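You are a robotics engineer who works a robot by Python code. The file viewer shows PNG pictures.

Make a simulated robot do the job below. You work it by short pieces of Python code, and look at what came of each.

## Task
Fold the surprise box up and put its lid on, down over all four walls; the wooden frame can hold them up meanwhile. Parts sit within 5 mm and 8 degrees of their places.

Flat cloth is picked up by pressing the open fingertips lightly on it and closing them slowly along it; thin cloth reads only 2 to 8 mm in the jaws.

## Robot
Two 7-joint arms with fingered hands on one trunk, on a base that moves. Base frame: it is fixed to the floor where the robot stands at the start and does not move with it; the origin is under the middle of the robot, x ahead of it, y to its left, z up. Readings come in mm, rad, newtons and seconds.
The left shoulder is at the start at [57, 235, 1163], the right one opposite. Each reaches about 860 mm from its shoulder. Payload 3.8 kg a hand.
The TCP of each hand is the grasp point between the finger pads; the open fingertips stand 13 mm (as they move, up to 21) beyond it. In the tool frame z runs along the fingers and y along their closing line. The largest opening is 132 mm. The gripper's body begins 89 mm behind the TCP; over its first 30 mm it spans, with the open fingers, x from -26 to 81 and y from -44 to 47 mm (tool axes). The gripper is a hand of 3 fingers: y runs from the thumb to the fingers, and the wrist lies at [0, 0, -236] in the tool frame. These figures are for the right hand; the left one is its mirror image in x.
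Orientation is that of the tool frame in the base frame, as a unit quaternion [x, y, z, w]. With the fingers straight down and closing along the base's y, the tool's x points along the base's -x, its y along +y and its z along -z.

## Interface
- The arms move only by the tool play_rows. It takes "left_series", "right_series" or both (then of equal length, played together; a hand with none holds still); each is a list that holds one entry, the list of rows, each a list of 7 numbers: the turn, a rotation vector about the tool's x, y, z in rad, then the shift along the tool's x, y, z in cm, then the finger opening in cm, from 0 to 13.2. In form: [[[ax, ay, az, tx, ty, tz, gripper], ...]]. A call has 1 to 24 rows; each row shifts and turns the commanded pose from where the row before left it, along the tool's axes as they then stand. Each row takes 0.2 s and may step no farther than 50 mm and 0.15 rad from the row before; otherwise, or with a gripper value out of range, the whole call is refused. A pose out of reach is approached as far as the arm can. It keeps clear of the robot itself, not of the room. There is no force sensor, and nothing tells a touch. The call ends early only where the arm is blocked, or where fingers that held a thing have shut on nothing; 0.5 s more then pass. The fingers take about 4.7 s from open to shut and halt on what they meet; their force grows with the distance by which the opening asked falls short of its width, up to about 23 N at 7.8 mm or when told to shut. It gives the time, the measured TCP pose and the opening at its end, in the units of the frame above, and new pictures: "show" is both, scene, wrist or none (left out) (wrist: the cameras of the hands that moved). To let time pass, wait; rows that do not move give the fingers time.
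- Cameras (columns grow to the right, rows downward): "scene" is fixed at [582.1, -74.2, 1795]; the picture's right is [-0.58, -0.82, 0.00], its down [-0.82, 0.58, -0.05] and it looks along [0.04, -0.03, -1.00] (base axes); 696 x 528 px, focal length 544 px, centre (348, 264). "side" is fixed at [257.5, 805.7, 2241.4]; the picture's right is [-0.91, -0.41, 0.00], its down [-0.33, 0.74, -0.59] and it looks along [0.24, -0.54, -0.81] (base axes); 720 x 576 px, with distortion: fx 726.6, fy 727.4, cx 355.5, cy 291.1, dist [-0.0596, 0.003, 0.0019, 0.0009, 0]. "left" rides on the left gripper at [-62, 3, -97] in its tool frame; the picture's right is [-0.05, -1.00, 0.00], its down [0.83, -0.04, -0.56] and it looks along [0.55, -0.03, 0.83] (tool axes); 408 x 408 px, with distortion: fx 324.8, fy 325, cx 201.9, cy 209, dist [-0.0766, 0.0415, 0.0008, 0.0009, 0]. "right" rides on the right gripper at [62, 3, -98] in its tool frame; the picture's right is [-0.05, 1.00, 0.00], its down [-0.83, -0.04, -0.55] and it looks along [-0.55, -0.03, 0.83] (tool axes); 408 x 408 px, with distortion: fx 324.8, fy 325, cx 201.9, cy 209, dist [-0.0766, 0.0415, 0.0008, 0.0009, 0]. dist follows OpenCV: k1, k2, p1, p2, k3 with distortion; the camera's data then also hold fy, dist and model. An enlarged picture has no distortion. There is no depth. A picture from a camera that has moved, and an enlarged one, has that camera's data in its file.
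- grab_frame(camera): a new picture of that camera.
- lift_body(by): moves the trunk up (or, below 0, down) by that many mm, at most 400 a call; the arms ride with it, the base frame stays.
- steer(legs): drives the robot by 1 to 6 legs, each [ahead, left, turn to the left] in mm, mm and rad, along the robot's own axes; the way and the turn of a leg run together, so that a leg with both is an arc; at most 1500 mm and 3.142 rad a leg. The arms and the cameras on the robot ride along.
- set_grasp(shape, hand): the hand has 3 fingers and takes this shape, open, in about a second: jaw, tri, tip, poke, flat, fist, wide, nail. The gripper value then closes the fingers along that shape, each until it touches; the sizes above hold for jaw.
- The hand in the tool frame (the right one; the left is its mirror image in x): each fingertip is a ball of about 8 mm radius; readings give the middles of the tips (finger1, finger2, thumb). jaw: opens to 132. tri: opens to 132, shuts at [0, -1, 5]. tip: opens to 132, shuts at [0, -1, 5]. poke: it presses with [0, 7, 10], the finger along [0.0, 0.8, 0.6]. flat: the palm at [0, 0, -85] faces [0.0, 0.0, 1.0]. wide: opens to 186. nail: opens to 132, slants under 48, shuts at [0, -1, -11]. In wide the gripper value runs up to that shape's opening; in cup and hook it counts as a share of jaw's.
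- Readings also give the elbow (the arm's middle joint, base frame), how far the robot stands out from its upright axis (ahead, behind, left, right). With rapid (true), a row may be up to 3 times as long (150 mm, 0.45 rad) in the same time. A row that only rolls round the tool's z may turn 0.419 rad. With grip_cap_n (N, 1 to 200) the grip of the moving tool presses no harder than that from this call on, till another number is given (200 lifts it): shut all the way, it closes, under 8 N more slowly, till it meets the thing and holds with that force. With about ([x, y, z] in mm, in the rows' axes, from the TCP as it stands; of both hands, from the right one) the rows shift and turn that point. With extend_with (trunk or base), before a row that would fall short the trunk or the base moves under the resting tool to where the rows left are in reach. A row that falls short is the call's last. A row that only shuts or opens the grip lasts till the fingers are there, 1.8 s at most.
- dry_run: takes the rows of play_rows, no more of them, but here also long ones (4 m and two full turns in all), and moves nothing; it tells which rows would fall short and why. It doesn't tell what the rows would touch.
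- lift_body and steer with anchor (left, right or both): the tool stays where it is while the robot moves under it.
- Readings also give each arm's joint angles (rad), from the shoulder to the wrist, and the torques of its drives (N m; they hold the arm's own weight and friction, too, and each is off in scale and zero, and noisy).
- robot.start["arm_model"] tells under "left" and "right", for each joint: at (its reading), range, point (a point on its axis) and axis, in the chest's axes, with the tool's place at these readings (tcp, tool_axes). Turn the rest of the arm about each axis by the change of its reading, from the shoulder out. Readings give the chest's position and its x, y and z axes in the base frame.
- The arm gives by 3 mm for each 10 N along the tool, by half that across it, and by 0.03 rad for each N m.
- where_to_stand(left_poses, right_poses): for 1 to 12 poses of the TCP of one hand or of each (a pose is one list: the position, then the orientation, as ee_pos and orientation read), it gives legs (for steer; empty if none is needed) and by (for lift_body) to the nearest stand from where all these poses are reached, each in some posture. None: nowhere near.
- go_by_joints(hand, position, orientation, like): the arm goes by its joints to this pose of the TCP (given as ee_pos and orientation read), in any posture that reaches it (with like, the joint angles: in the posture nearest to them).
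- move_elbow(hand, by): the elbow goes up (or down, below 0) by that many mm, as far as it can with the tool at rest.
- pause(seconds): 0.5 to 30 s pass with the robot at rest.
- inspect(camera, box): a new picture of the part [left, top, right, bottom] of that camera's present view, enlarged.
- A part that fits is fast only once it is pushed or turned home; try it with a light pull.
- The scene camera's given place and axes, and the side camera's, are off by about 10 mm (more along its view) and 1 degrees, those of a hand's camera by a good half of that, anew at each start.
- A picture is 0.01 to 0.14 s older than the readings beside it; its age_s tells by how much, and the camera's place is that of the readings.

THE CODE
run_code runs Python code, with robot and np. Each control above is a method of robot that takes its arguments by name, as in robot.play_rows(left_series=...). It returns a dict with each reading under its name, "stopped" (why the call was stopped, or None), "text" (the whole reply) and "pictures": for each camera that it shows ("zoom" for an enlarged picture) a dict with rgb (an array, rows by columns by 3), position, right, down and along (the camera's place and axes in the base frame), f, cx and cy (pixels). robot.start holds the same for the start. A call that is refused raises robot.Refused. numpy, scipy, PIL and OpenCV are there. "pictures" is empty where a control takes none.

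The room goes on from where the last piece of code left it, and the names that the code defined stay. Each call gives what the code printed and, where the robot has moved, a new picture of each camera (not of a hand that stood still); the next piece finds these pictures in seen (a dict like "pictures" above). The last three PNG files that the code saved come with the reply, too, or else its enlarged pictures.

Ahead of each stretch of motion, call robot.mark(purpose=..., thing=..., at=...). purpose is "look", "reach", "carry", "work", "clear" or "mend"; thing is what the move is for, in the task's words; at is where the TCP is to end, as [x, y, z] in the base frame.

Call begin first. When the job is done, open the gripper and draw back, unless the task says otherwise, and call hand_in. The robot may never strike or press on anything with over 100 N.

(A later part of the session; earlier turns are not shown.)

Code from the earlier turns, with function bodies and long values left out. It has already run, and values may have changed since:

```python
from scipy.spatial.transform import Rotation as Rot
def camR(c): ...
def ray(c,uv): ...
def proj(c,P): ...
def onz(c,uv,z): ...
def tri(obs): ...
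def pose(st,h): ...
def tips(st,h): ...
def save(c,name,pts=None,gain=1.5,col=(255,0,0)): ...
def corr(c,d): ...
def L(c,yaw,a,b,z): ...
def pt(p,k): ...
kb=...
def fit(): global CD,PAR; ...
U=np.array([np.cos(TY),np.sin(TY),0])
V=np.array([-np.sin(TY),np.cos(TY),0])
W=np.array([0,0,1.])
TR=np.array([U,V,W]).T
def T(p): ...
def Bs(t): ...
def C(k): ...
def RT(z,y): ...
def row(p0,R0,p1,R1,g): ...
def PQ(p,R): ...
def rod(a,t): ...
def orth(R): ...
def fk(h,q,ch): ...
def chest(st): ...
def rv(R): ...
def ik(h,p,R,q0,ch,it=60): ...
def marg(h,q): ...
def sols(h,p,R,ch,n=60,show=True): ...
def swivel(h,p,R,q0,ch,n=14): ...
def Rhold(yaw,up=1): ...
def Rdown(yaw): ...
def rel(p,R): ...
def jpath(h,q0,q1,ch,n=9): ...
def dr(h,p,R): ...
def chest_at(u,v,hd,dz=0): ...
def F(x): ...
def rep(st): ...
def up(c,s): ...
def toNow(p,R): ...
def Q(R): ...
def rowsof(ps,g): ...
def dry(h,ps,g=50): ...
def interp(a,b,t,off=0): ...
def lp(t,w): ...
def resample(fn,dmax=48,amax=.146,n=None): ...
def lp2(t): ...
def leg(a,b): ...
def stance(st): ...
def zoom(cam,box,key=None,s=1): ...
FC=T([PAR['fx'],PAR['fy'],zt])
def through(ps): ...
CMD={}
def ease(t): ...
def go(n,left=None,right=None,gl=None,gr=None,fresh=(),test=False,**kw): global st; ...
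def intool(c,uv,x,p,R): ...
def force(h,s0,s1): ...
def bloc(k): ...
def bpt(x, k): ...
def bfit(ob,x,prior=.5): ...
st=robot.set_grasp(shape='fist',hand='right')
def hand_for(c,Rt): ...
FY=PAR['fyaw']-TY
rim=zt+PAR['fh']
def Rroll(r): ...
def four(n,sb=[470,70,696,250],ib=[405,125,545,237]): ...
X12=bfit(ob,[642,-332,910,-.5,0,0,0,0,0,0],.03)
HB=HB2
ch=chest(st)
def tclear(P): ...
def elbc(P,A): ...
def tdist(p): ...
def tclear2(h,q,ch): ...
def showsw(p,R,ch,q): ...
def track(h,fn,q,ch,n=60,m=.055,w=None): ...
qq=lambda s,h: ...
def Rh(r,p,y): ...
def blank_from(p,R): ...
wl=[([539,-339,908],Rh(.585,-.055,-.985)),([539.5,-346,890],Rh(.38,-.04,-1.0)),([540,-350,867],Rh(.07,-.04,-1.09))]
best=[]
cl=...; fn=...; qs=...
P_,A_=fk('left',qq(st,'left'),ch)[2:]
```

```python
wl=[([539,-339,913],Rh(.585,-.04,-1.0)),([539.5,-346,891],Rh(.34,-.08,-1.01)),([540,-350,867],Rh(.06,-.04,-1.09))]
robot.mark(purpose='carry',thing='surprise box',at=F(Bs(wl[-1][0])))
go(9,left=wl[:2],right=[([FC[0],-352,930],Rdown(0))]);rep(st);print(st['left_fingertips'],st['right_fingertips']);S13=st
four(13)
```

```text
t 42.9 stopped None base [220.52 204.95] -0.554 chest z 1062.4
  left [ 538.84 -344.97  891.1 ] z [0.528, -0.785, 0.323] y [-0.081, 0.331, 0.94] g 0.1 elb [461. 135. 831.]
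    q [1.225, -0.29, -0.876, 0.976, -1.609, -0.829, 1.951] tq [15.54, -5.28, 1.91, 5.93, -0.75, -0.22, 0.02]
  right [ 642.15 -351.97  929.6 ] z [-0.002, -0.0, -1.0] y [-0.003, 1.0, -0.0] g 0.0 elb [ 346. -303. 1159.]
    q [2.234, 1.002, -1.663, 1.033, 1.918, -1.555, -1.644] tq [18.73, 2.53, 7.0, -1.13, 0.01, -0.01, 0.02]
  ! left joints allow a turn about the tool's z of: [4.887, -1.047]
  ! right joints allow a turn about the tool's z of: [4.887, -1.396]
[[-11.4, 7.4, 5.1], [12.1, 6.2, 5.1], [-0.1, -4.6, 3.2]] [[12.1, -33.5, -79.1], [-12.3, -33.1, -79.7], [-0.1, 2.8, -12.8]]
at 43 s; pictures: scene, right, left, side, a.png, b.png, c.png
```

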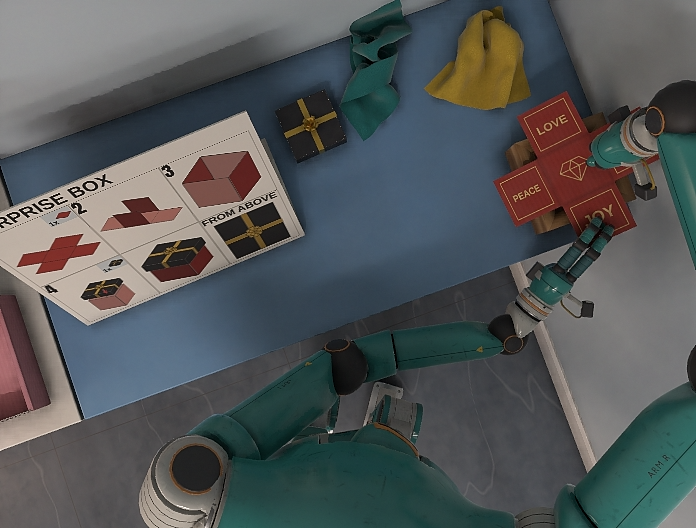

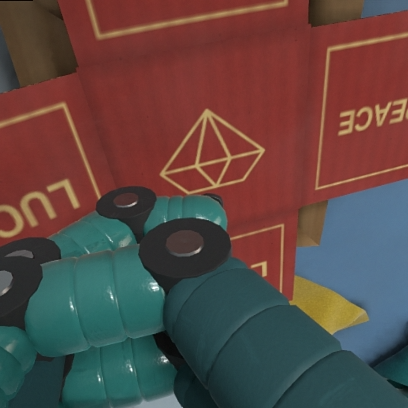

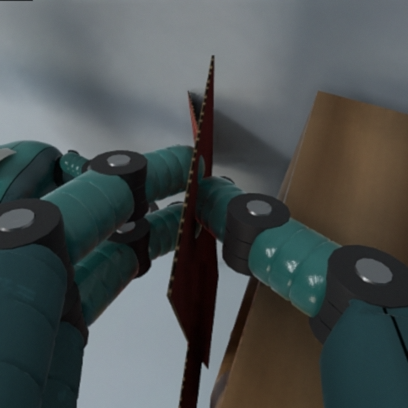

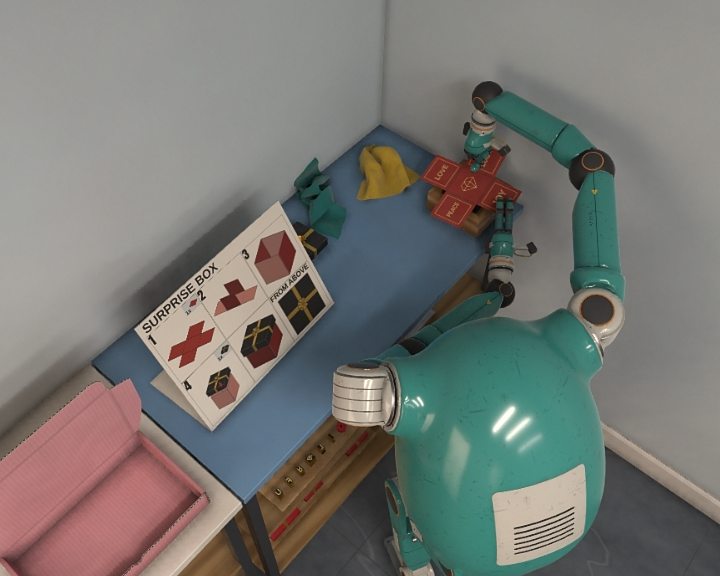

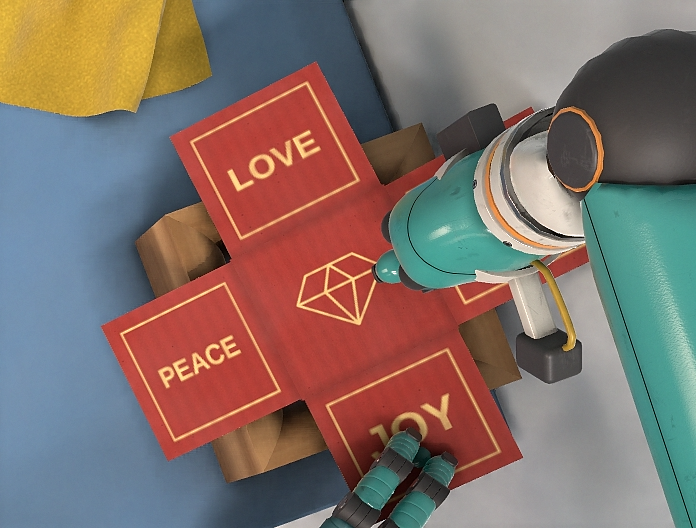

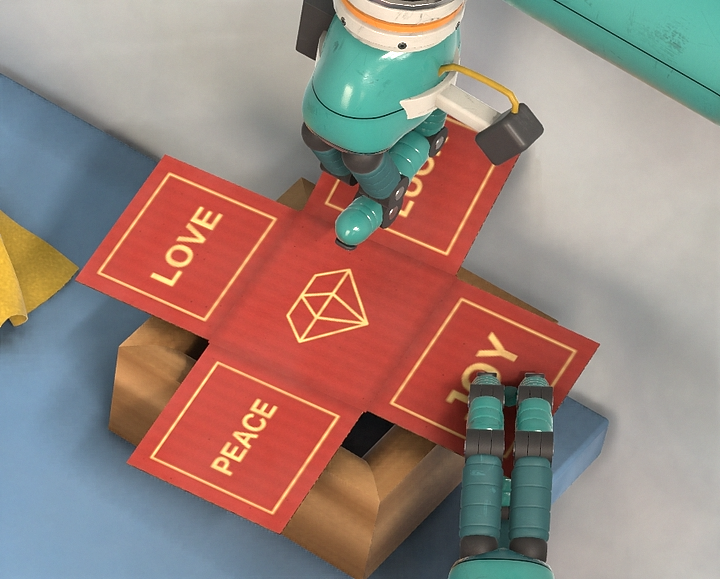

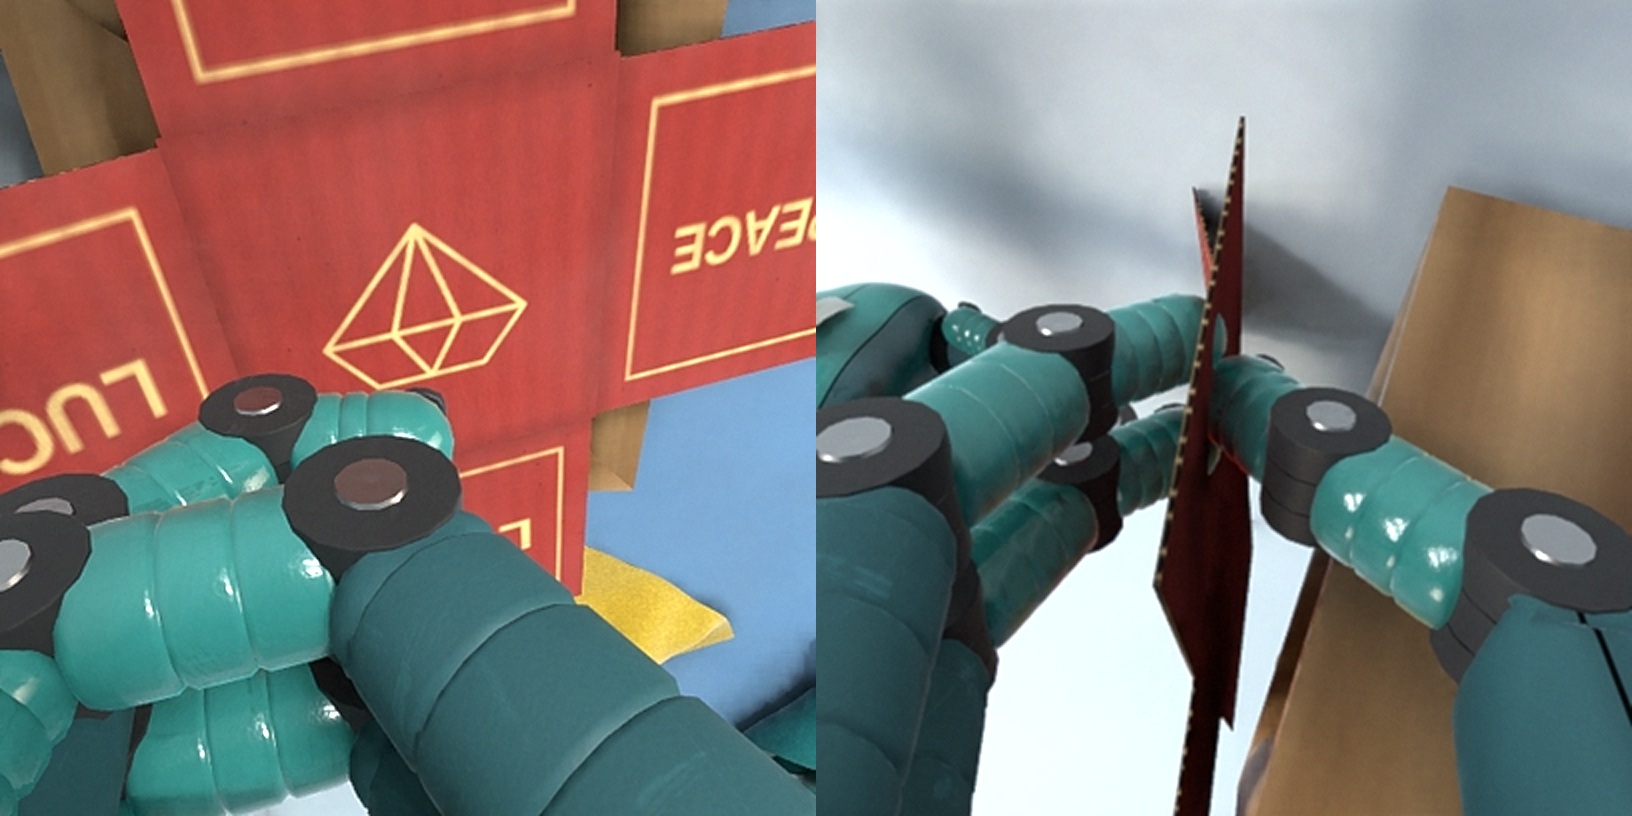

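```python
ob=[('sc_13',(2,1),(169,135)),('sc_13',(2,-1),(316,61)),('sc_13',(1,2),(101,326)),('sc_13',(-1,2),(166,461)),('sc_13',(-2,-1),(524,457)),('sc_13',(1,1),(230,261),2),('sc_13',(1,-1),(383,186),2),('sc_13',(-1,1),(302,399),2),('sc_13',(-1,-1),(458,324),2),('sc_13',(1,-2),(531,106)),
('si_13',(2,1),(76,279)),('si_13',(2,-1),(165,155)),('si_13',(1,2),(127,463)),('si_13',(-1,2),(279,533)),('si_13',(-2,-1),(601,344)),('si_13',(1,1),(209,341),2),('si_13',(1,-1),(302,210),2),('si_13',(-1,1),(366,410),2),('si_13',(-1,-1),(458,274),2),
('r_13',(-1,-1),(156,140),4),('r_13',(-1,1),(620,52),4),('r_13',(1,1),(594,418),4),('r_13',(2,1),(581,596),2),
('l_13',(-2,-1),(1240-816,116),(3,15)),('l_13',(-2,1),(1153-816,585),(3,15)),('l_13',(-1,-2),(1192-816,188),(2,5))]
X13=bfit(ob,X12,.1)
for k in [(1,-2),(-1,-2)]: print(k,bpt(X13,k))
pl,Rl=pose(S13,'left');Rb=TR@Rot.from_rotvec(X13[3:6]).as_matrix();HB=(Rb.T@(pl-Bs(X13[:3])),Rb.T@Rl)
p,R=hand_for([FC[0],FC[1],rim+3.0],rod(W,FY)@rod(np.array([0,1.,0]),.02));print(T(p),T(R[:,2]),T(R[:,1]))
fn=through([CMD['left'],(p,R)]);qs=track('left',fn,qq(st,'left'),chest(st),n=30);cl=[int(tclear2('left',x,ch)) for x in qs[2::3]];print(cl)
if min(cl)>=3:
    robot.mark(purpose='carry',thing='surprise box',at=F(p))
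    go(9,left=[(T(p),R)],right=[([FC[0],-353,895],Rdown(0))],gr=6);rep(st);print(st['left_fingertips'],st['right_fingertips']);S14=st
    four(14)
```

```text
centre [ 642.   -345.22  890.88] rot deg [-13.66   4.05   4.7 ] hinges LOVE JOY PEACE LUCK [ 1.33 -5.01 -0.36 17.76] 
res [ 0.7  1.4  0.1  0.2 -0.4 -0.5  2.1 -0.9 -1.6 -0.2 -0.  -0.8  0.2 -1.1  0.2  0.3  0.7  1.1 -0.3  0.  -0.8  0.4  0.4 -1.2 -0.4  0.2  0.8  0.2 -1.
  0.7 -0.4  0.5 -0.6 -0.1 -0.2  0.3 -0.1  0.5 -0.5  0.5  0.6 -0.   0.3 -0.4  0.1 -0.4 -0.7 -0.4 -0.2 -2.7  0.2 -1.   0.2 -0.3 -0.   3.2]
(1, -2) [ 697.99 -453.66  939.22]
(-1, -2) [ 610.64 -460.05  946.22]
[ 539.24 -347.99  862.08] [ 0.44 -0.88  0.15] [-0.11  0.11  0.99]
[1, 0, 0, 0, 0, 0, 0, 0, 0, 0]
at 43 s; pictures: none, as the robot has not moved
```

```python
print('now',tclear2('left',qq(st,'left'),chest(st)))
for r_,p_,y_ in [(.1,-.04,-1.09),(.1,0,-1.09),(.06,0,-1.07),(.06,-.04,-1.05),(.06,0,-1.05),(.0,0,-1.07)]:
    w=[([539,-349,865],Rh(r_,p_,y_))]
    fn=through([CMD['left']]+[(Bs(p),R) for p,R in w]);qs=track('left',fn,qq(st,'left'),chest(st),n=30);x=blank_from(*fn(1))
    print(r_,p_,y_,[int(tclear2('left',x,ch)) for x in qs[2::3]],x[:3],np.degrees(x[3:6]))
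c=zoom('scene',[270,280,470,432]);save(c,'a.png',gain=2)
```

```text
now 1.9174093273473716
0.1 -0.04 -1.09 [2, 2, 3, 4, 5, 6, 7, 8, 9, 9] [ 641.74 -357.58  861.26] [0.52 5.35 0.47]
0.1 0 -1.09 [2, 3, 4, 5, 7, 8, 9, 10, 11, 11] [ 641.48 -357.99  857.17] [0.54 7.63 0.23]
0.06 0 -1.07 [3, 5, 6, 9, 11, 13, 15, 17, 17, 17] [ 641.62 -355.62  856.7 ] [2.75 7.72 1.52]
0.06 -0.04 -1.05 [3, 5, 7, 9, 11, 13, 15, 17, 19, 20] [ 641.99 -353.33  860.68] [2.61 5.54 2.85]
0.06 0 -1.05 [3, 5, 8, 10, 13, 15, 18, 20, 21, 22] [ 641.72 -353.57  856.57] [2.67 7.82 2.66]
0.0 0 -1.07 [3, 6, 8, 11, 14, 17, 19, 20, 19, 18] [ 641.62 -355.11  856.31] [6.18 7.68 1.76]
at 43 s; pictures: a.png
```

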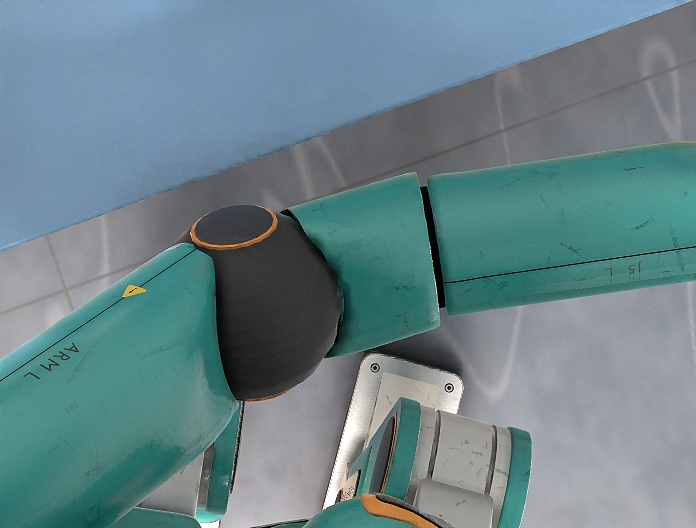

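```python
w=[([539,-350,866],Rh(.07,-.03,-1.08))]
robot.mark(purpose='carry',thing='surprise box',at=F(Bs(w[0][0])))
go(9,left=w,right=[([FC[0],-353,895],Rdown(0))],gr=6);rep(st);print(st['left_fingertips'],st['right_fingertips']);S14=st
print(tclear2('left',qq(st,'left'),chest(st)))
four(14)
```

```text
t 45.1 stopped None base [220.52 204.95] -0.554 chest z 1063.5
  left [ 538.76 -348.83  865.5 ] z [0.473, -0.878, 0.074] y [-0.033, 0.066, 0.997] g 0.1 elb [469. 153. 814.]
    q [1.152, -0.246, -0.812, 1.197, -1.115, -0.67, 1.337] tq [15.46, -5.73, 2.07, 5.86, -0.73, 0.4, 0.05]
  right [ 642.83 -352.92  893.8 ] z [-0.002, -0.0, -1.0] y [-0.003, 1.0, -0.0] g 0.0 elb [ 347. -312. 1146.]
    q [2.175, 1.004, -1.662, 1.066, 1.897, -1.492, -1.628] tq [18.86, 2.71, 7.18, -1.19, 0.06, -0.05, 0.0]
  ! left joints allow a turn about the tool's z of: [5.76, -0.873]
  ! right joints allow a turn about the tool's z of: [4.887, -1.396]
[[-11.4, 7.4, 5.1], [12.1, 6.2, 5.1], [-0.1, -4.6, 3.2]] [[12.1, -33.5, -79.1], [-12.3, -33.1, -79.7], [-0.1, 2.8, -12.8]]
-1.5219698957050696
at 45 s; pictures: scene, right, left, side, a.png, b.png, c.png
```

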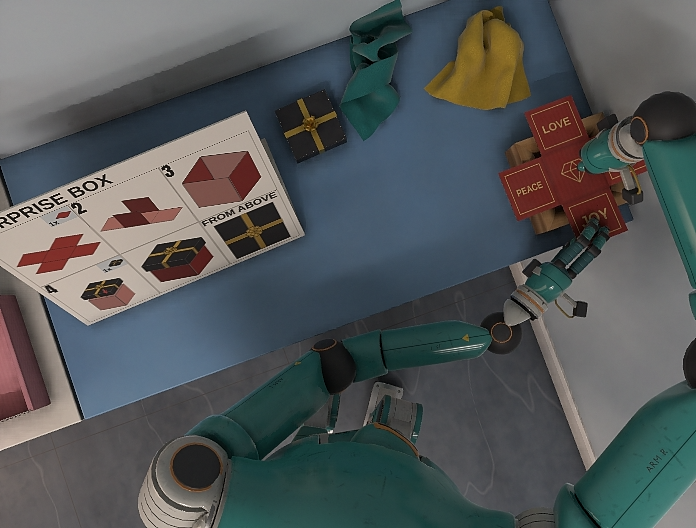

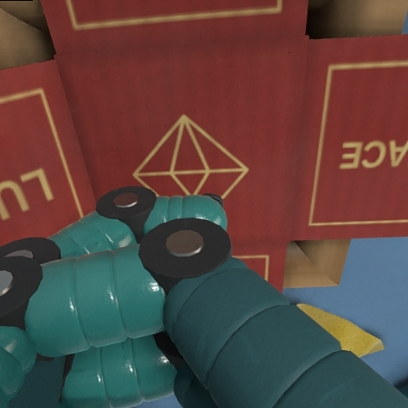

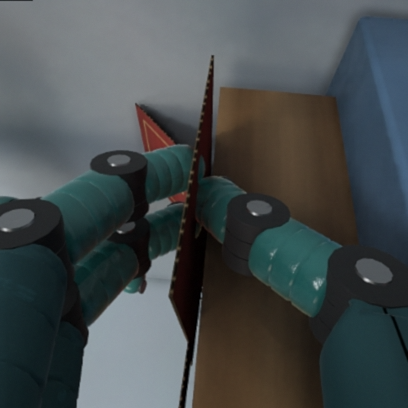

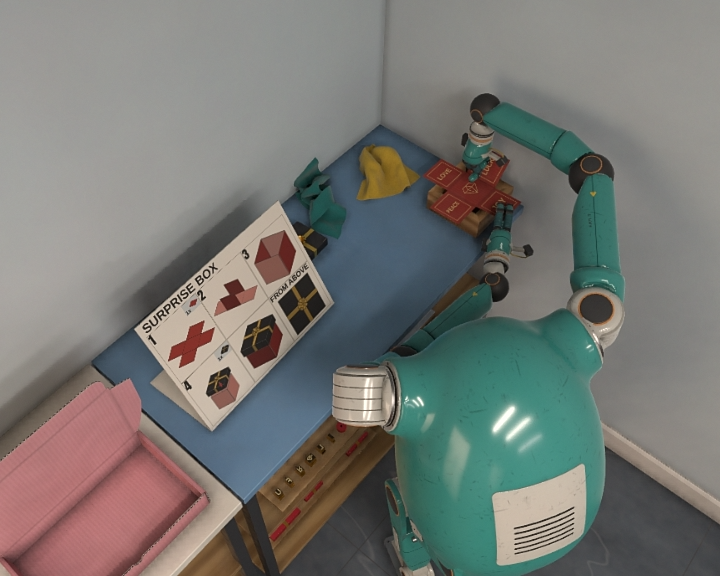

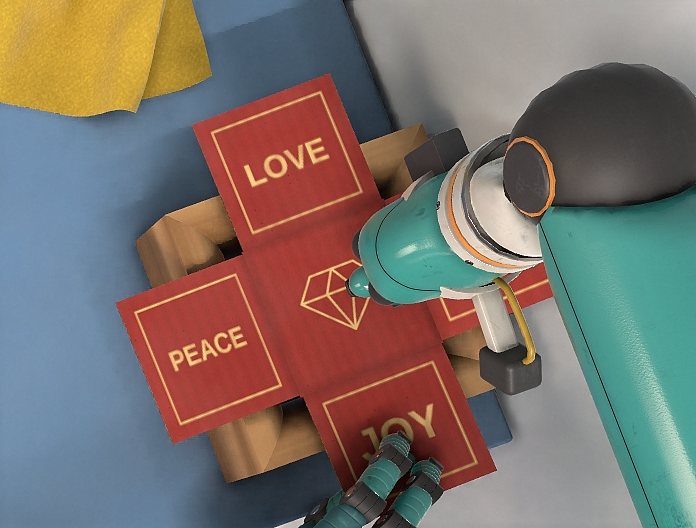

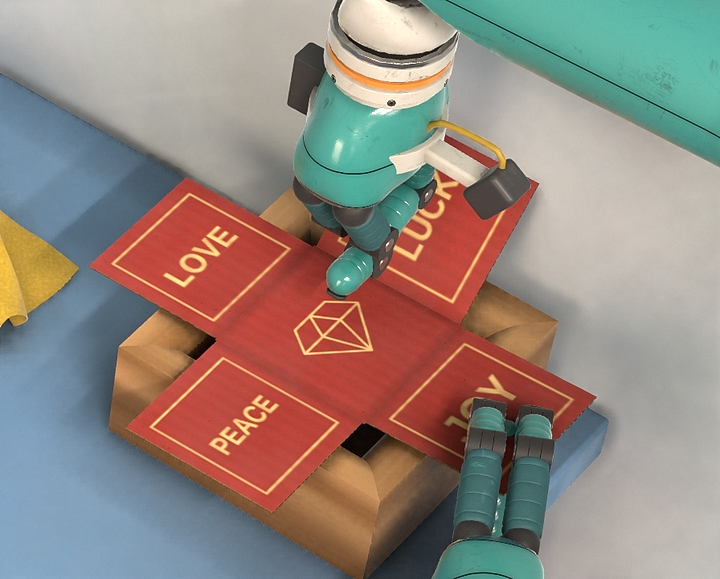

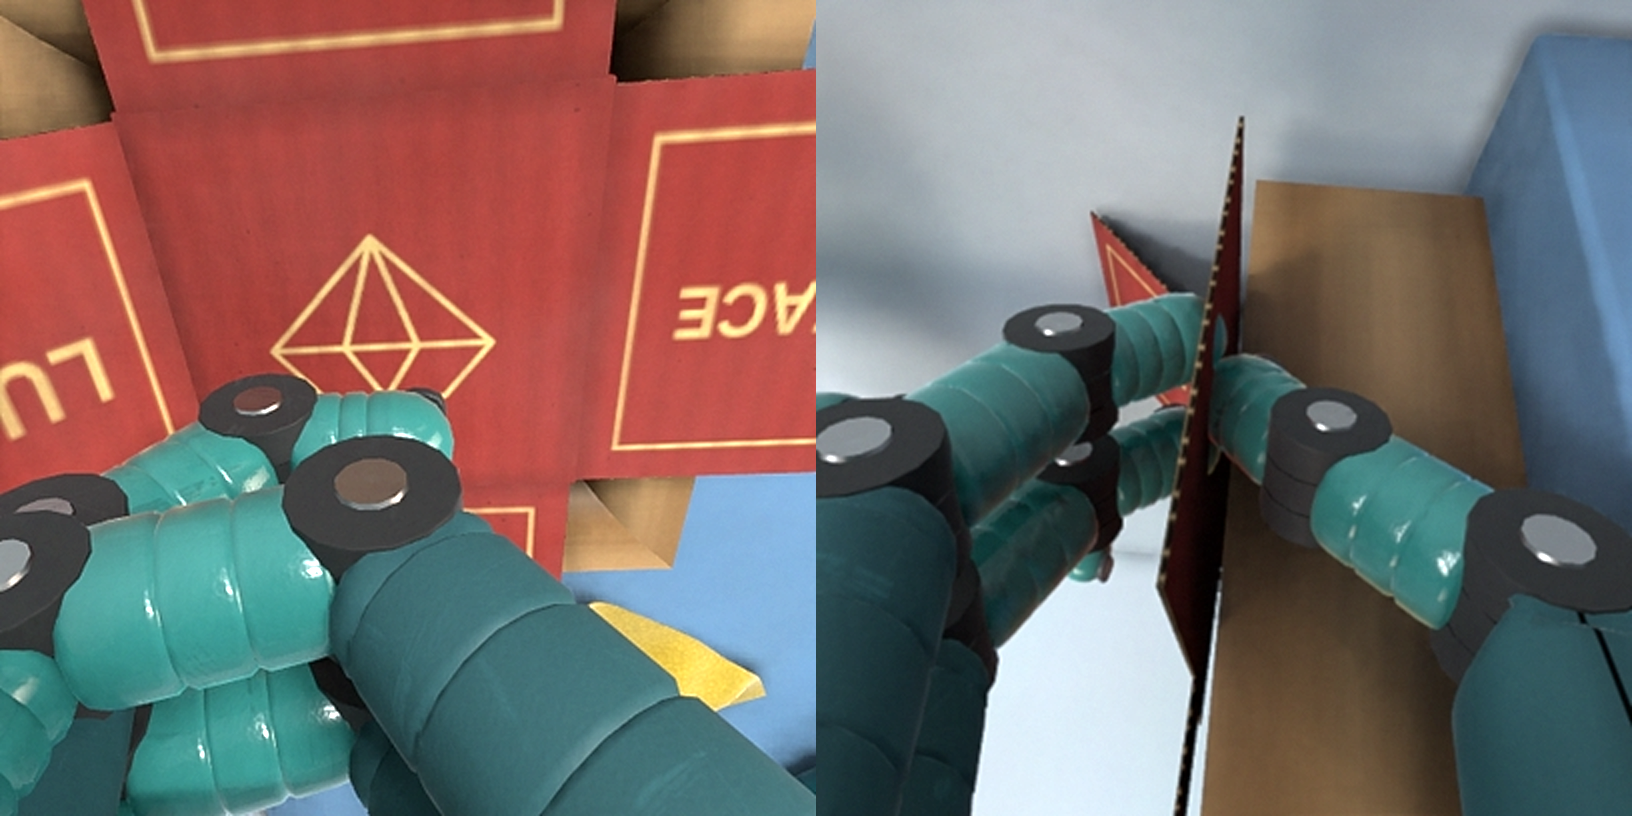

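```python
ob=[('sc_14',(2,1),(192,126)),('sc_14',(2,-1),(328,72)),('sc_14',(1,2),(116,303)),('sc_14',(-1,2),(173,444)),('sc_14',(-2,-1),(497,470)),('sc_14',(1,1),(243,254),2),('sc_14',(1,-1),(383,199),2),('sc_14',(-1,1),(302,396),2),('sc_14',(-1,-1),(443,341),2),
('si_14',(2,1),(90,265)),('si_14',(2,-1),(187,177)),('si_14',(1,2),(127,427)),('si_14',(-1,2),(271,512)),('si_14',(-2,-1),(597,396)),('si_14',(-1,-2),(539,184)),('si_14',(1,1),(215,338),2),('si_14',(1,-1),(316,245),2),('si_14',(-1,1),(362,423),2),('si_14',(-1,-1),(461,324),2),
('r_14',(-1,-1),(111,114),4),('r_14',(-1,1),(615,76),4),('r_14',(1,1),(571,481),4),
('l_14',(-2,-1),(1240-816,116),(3,15)),('l_14',(-2,1),(1156-816,585),(3,15)),('l_14',(-1,-2),(1090-816,211),(2,5))]
X14=bfit(ob,[642,-356,865,0,0,0,0,0,0,.8],.2)
print([bpt(X14,k) for k in [(1,-2),(-1,-2)]],'frame corner',T(onz(C('r_14'),(670,568),rim))-FC)
def thumb_at(c,z,yaw):
    R=Rdown(yaw);return (np.array([c[0],c[1],z])-T(R@np.array([0,2.0,-4.3])),R)
piv=Bs([FC[0]-80,0,rim])
def tipjoy(a): r=rod(V,a);return piv+r@(CMD0[0]-piv),r@CMD0[1]
CMD0=CMD['left']
fr=through([CMD['right']]+[(Bs(p),R) for p,R in [thumb_at(X14,rim+6,np.pi/4)]])
def rr(t):
    if t<=7/11+1e-9: return fr(ease(t*11/7))
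    p,R=thumb_at((X14[:2]+FC[:2])/2,rim+6-11*(t*11-7)/4,np.pi/4);return Bs(p),R
ll=lambda t:tipjoy(.16*max(0,(t*11-8)/3))
qs=track('left',ll,qq(st,'left'),chest(st),n=22);print([int(tclear2('left',x,ch)) for x in qs[15:]])
if np.linalg.norm(X14[:2]-FC[:2])<5:
    robot.mark(purpose='work',thing='surprise box',at=F(rr(1)[0]))
    go(11,left=ll,right=rr,gr=0);rep(st);print(st['left_fingertips'],st['right_fingertips']);S15=st
    four(15)
```

```text
centre [ 641.43 -356.11  865.38] rot deg [ 2.19 -0.17  1.06] hinges LOVE JOY PEACE LUCK [-0.03  2.41 -0.05 47.51] 
res [ 0.  -1.5  1.4  1.2  0.1 -1.3  0.2 -0.9  0.  -0.4 -0.6 -1.1  0.2 -0.4 -0.6  0.2 -0.1  0.3 -0.8  0.6 -0.2  0.1 -0.8  0.2  1.9  0.7  0.   0.5 -0.
 -0.7  0.3  0.5 -0.7  0.   1.5  0.3  0.6  1.   0.8 -0.2  0.9 -0.2  1.5  0.5 -0.5 -0.2  0.2 -2.7  0.2 -0.  -0.   0.2 -0.   0.1]
[array([ 687.05, -456.62,  920.6 ]), array([ 599.19, -458.24,  920.31])] frame corner [80.5  78.84 61.85]
[0, 0, 2, 4, 6, 7, 8]
t 48.6 stopped stopped in row 11 (left hand): the arm was blocked; the commanded pose is now the measured one base [220.65 204.88] -0.554 chest z 1063.6
  left [ 536.55 -349.45  864.8 ] z [0.478, -0.878, 0.026] y [0.073, 0.069, 0.995] g 0.1 elb [460. 152. 816.]
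    q [1.134, -0.271, -0.775, 1.222, -1.037, -0.677, 1.306] tq [15.19, -5.93, 0.89, 7.17, -0.87, 0.76, -0.07]
  right [ 643.   -356.92  857.  ] z [-0.002, -0.001, -1.0] y [-0.706, 0.708, 0.001] g 0.0 elb [ 350. -313. 1120.]
    q [2.087, 0.99, -1.616, 1.056, 1.845, -1.452, -2.41] tq [16.96, 2.26, 6.2, -0.8, 0.11, 0.12, -0.02]
  ! left joints allow a turn about the tool's z of: [5.934, -0.524]
  ! right joints allow a turn about the tool's z of: [5.585, -0.524]
  ! stopped in row 11 (left hand): the arm was blocked; the commanded pose is now the measured one
[[-11.4, 7.4, 5.1], [12.2, 5.6, 4.2], [0.1, -5.4, 3.4]] [[12.5, -32.1, -79.4], [-11.1, -32.1, -80.0], [-0.4, 3.4, -5.9]]
at 50 s; pictures: scene, right, left, side, a.png, b.png, c.png
```

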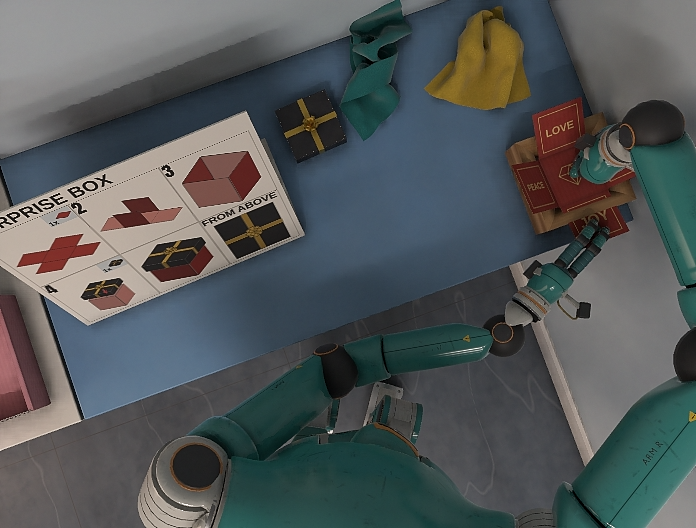

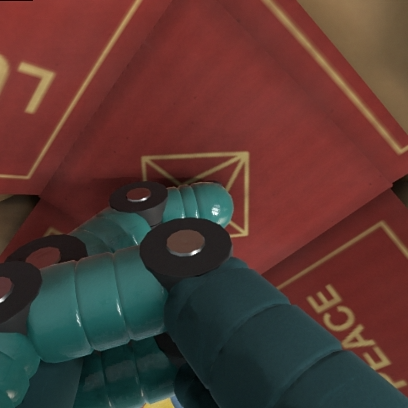

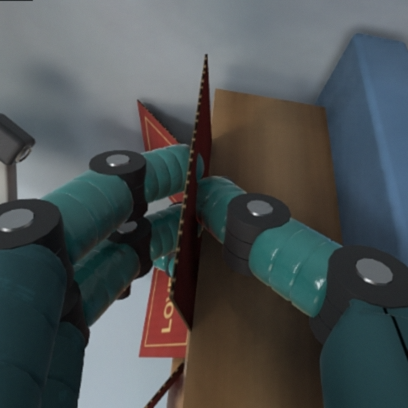

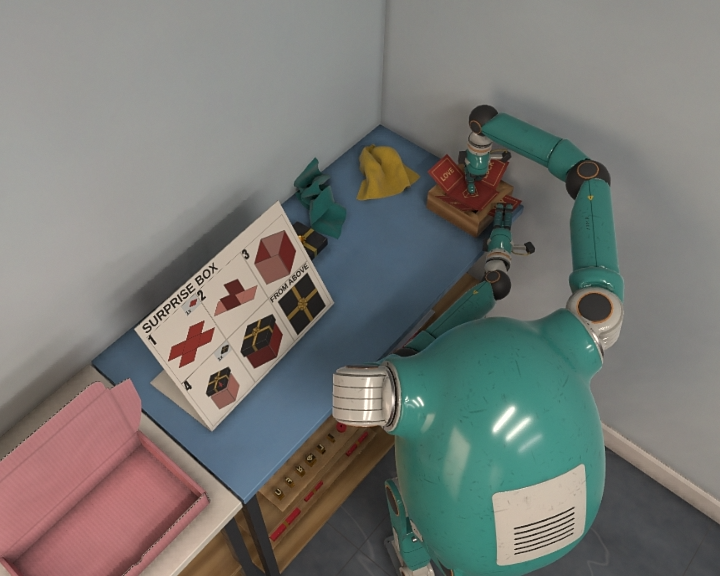

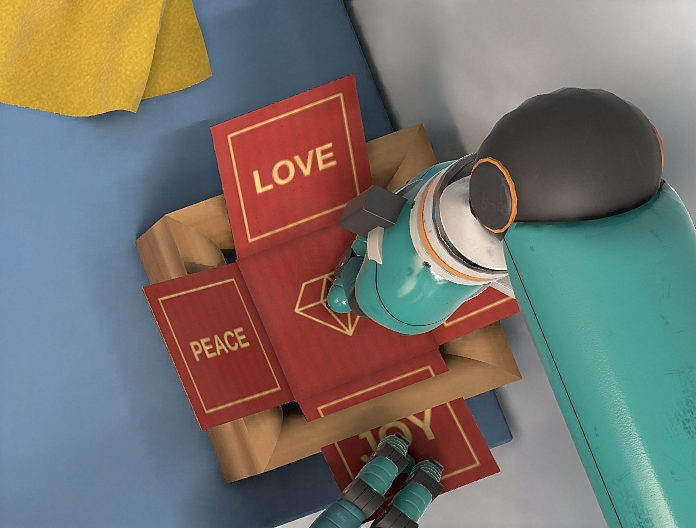

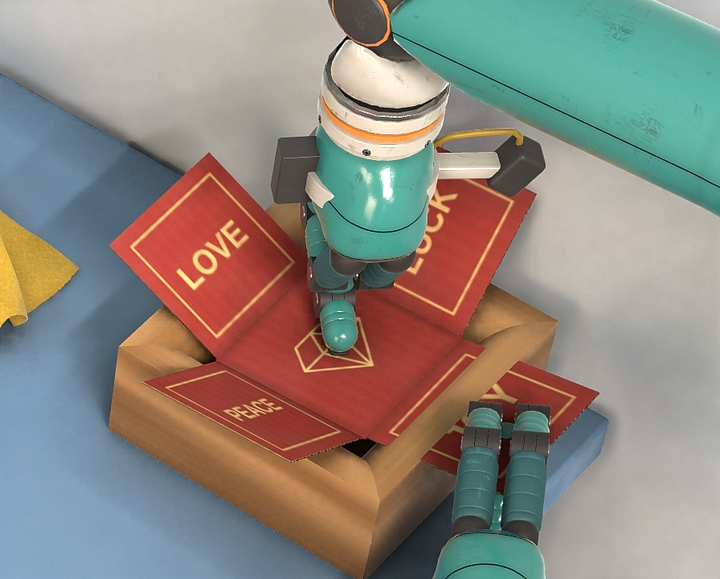

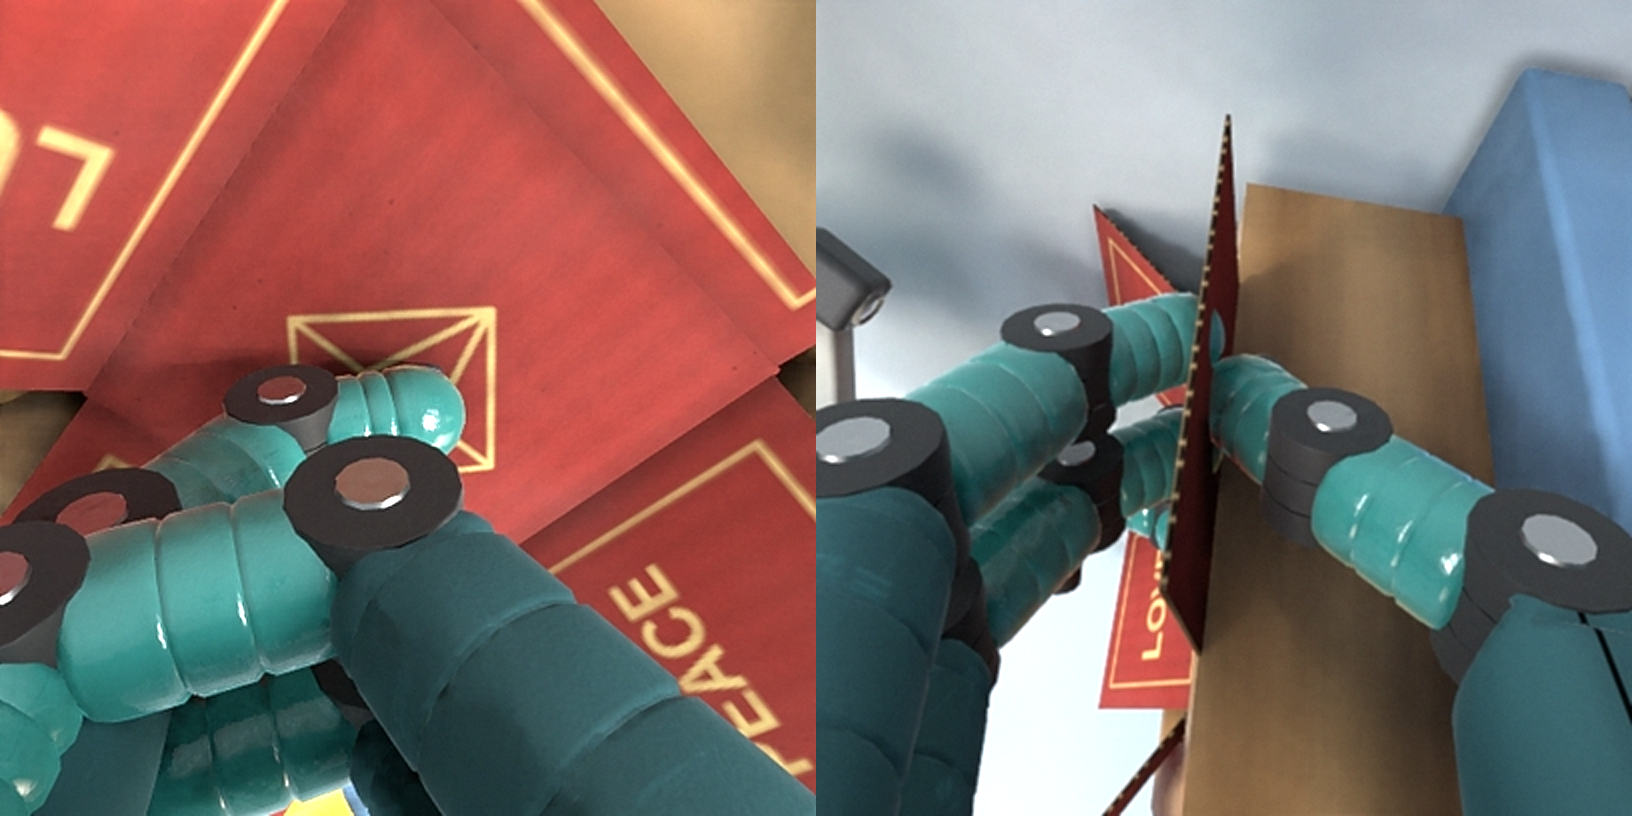

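```python
ob=[('sc_15',(2,1),(210,127)),('sc_15',(2,-1),(353,72)),('sc_15',(1,2),(142,287)),('sc_15',(-1,2),(202,432)),('sc_15',(-2,-1),(501,472)),('sc_15',(1,1),(237,262),2),('sc_15',(-1,1),(296,401),2),('sc_15',(-1,-1),(438,348),2),
('si_15',(2,1),(109,245)),('si_15',(2,-1),(209,152)),('si_15',(1,2),(144,381)),('si_15',(-1,2),(291,461)),('si_15',(-2,-1),(601,393)),('si_15',(-1,-2),(537,194)),('si_15',(1,1),(216,360),2),('si_15',(-1,1),(361,437),2),('si_15',(-1,-1),(461,336),2),
('r_15',(-1,1),(778,370),4),('r_15',(1,-1),(86,392),4),
('l_15',(-2,-1),(1227-816,114),(3,15)),('l_15',(-2,1),(1162-816,588),(3,15)),('l_15',(-1,-2),(1093-816,204),(2,5)),('l_15',(2,1),(1099-816,708),(2,5))]
X15=bfit(ob,[642,-356,850,0,0.1,0,.7,0,.7,.8],.2)
for k in list(kb.values())+[(1,1),(1,-1),(-1,1),(-1,-1)]: print(k,bpt(X15,k)-FC-[0,0,PAR['fh']])
print('forces',force('left',S14,S15),force('right',S14,S15),tclear2('left',qq(st,'left'),chest(st)))
print(st['text'])
save(zoom('side',[470,180,530,228],'si_15b'),'a.png');save(zoom('scene',[270,290,470,442]),'b.png',gain=2);save(zoom('left',[160,40,280,160],'l_15b',2),'c.png',gain=2)
```

```text
centre [ 639.21 -355.38  855.79] rot deg [0.54 2.63 0.9 ] hinges LOVE JOY PEACE LUCK [28.62  6.63 29.32 44.03] 
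res [ 0.8  1.3  0.6  2.6  2.  -0.8  2.8 -1.8 -1.6 -0.4 -1.4 -0.4 -0.5  0.8  0.  -0.1 -0.3 -0.6 -1.   0.1 -1.7  2.1  0.3  1.7 -1.5  1.  -0.3 -0.3 -0.3
 -0.2  2.   0.7  1.1  0.7  1.1  0.4 -4.1  2.7  0.1  0.2 -1.1 -1.8  0.1 -0.3  1.1 -0.9 -1.   0.6 -0.9 -0.2]
(2, 1) [113.6   47.87  26.21]
(2, -1) [114.97 -39.98  25.35]
(1, -2) [ 45.37 -99.97  45.27]
(-1, -2) [ -42.4  -101.37   49.29]
(-2, -1) [-125.95  -43.55    7.3 ]
(-2, 1) [-127.32   44.31    8.17]
(-1, 2) [-46.53 116.23  35.04]
(1, 2) [ 41.24 117.63  31.02]
(1, 1) [41.79 48.37 -8.8 ]
(1, -1) [ 43.19 -42.02  -9.69]
(-1, 1) [-48.5   46.92  -4.66]
(-1, -1) [-47.1  -43.46  -5.55]
forces [-2.98  7.16  1.22] [ 0.16 -0.06 -3.56] 8.259691606927447
time_s: 48.6
left_ee_pos: [423.9, -479.9, 864.8]
left_orientation: [0.689, 0.113, 0.047, 0.715]
left_grip_width: 0.1
left_shape: jaw
left_fingertips: [[-11.4, 7.4, 5.1], [12.2, 5.6, 4.2], [0.1, -5.4, 3.4]]
left_joint angles: [1.134, -0.271, -0.775, 1.222, -1.037, -0.677, 1.306]
left_joint torques: [15.19, -5.93, 0.89, 7.17, -0.87, 0.76, -0.07]
left_elbow: [484.2, 23.2, 816.4]
right_ee_pos: [524.5, -515.5, 857.0]
right_orientation: [-0.254, 0.967, 0.0, -0.001]
right_grip_width: 0.0
right_shape: fist
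right_fingertips: [[12.5, -32.1, -79.4], [-11.1, -32.1, -80.0], [-0.4, 3.4, -5.9]]
right_joint angles: [2.087, 0.99, -1.616, 1.056, 1.845, -1.452, -2.41]
right_joint torques: [16.96, 2.26, 6.2, -0.8, 0.11, 0.12, -0.02]
right_elbow: [253.8, -394.7, 1119.8]
left joints allow a turn about the tool's z of: [5.934, -0.524]
right joints allow a turn about the tool's z of: [5.585, -0.524]
trunk travel left (down, up): [-364.0, 117.0]
robot x, y, heading: [267.3, 138.6, -0.824]
stands out: [705.0, 280.0, 324.0, 444.0]
chest position: [295.2, 104.0, 1063.6]
chest axes: [[0.6034, -0.6469, -0.4663], [0.7312, 0.6821, -0.0001], [0.3182, -0.3409, 0.8846]]
stopped in row 11 (left hand): the arm was blocked; the commanded pose is now the measured one
at 52 s; pictures: a.png, b.png, c.png
```

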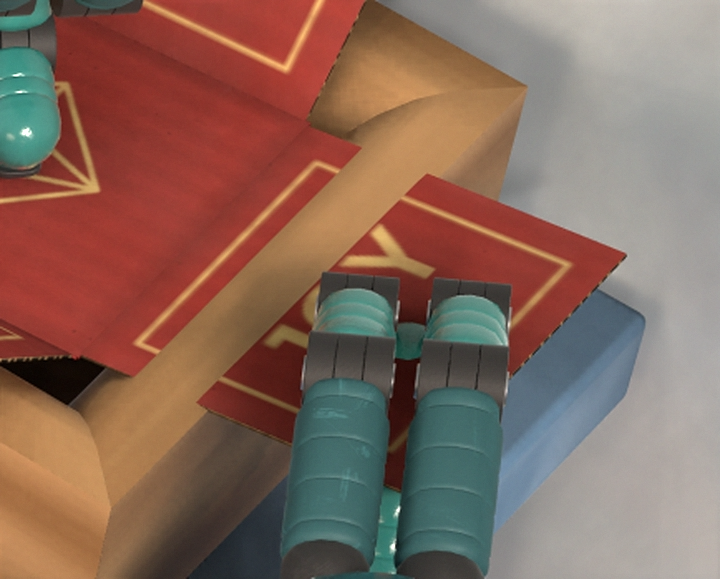

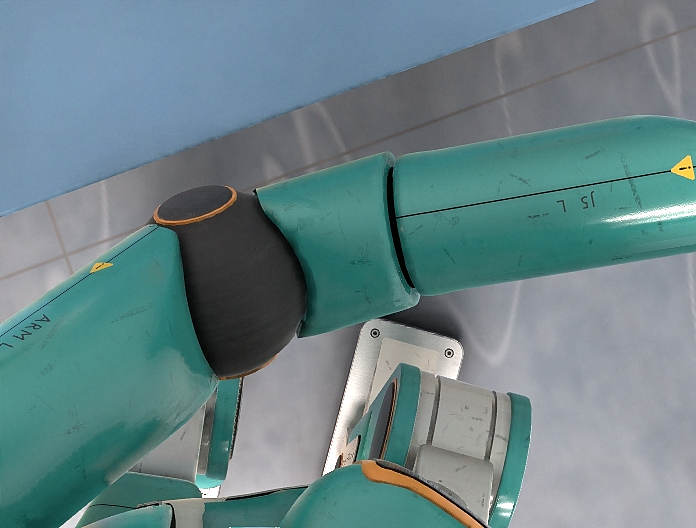

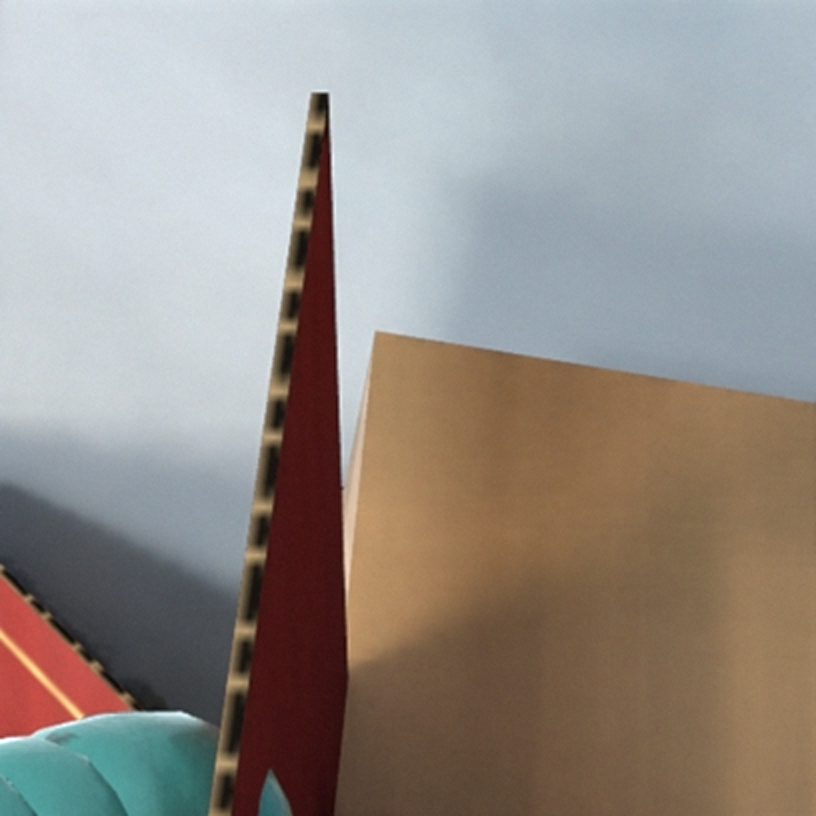

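```python
robot.mark(purpose='clear',thing='surprise box',at=F(Bs([480,-290,880])))
go(1,gl=32);rep(st);print(st['left_fingertips'],st['right_fingertips']);S16=st
four(16)
```

```text
t 54.1 stopped None base [220.52 204.95] -0.554 chest z 1063.6
  left [ 536.35 -349.5   865.  ] z [0.478, -0.878, 0.026] y [0.07, 0.068, 0.995] g 32.0 elb [460. 152. 816.]
    q [1.134, -0.271, -0.775, 1.222, -1.037, -0.679, 1.304] tq [14.66, -5.84, 1.61, 6.26, -0.64, 0.48, 0.02]
  right [ 643.27 -357.16  856.3 ] z [-0.002, -0.001, -1.0] y [-0.706, 0.708, 0.001] g 0.0 elb [ 350. -313. 1120.]
    q [2.087, 0.99, -1.618, 1.058, 1.845, -1.45, -2.41] tq [18.1, 2.47, 6.82, -0.9, 0.07, -0.05, 0.0]
  ! left joints allow a turn about the tool's z of: [5.934, -0.524]
[[-12.2, 24.1, 5.0], [12.1, 22.9, 6.1], [0.4, -24.7, 3.8]] [[12.0, -30.9, -79.5], [-12.3, -31.5, -81.6], [0.1, 6.5, -6.1]]
at 54 s; pictures: scene, left, side, a.png, b.png, c.png
```

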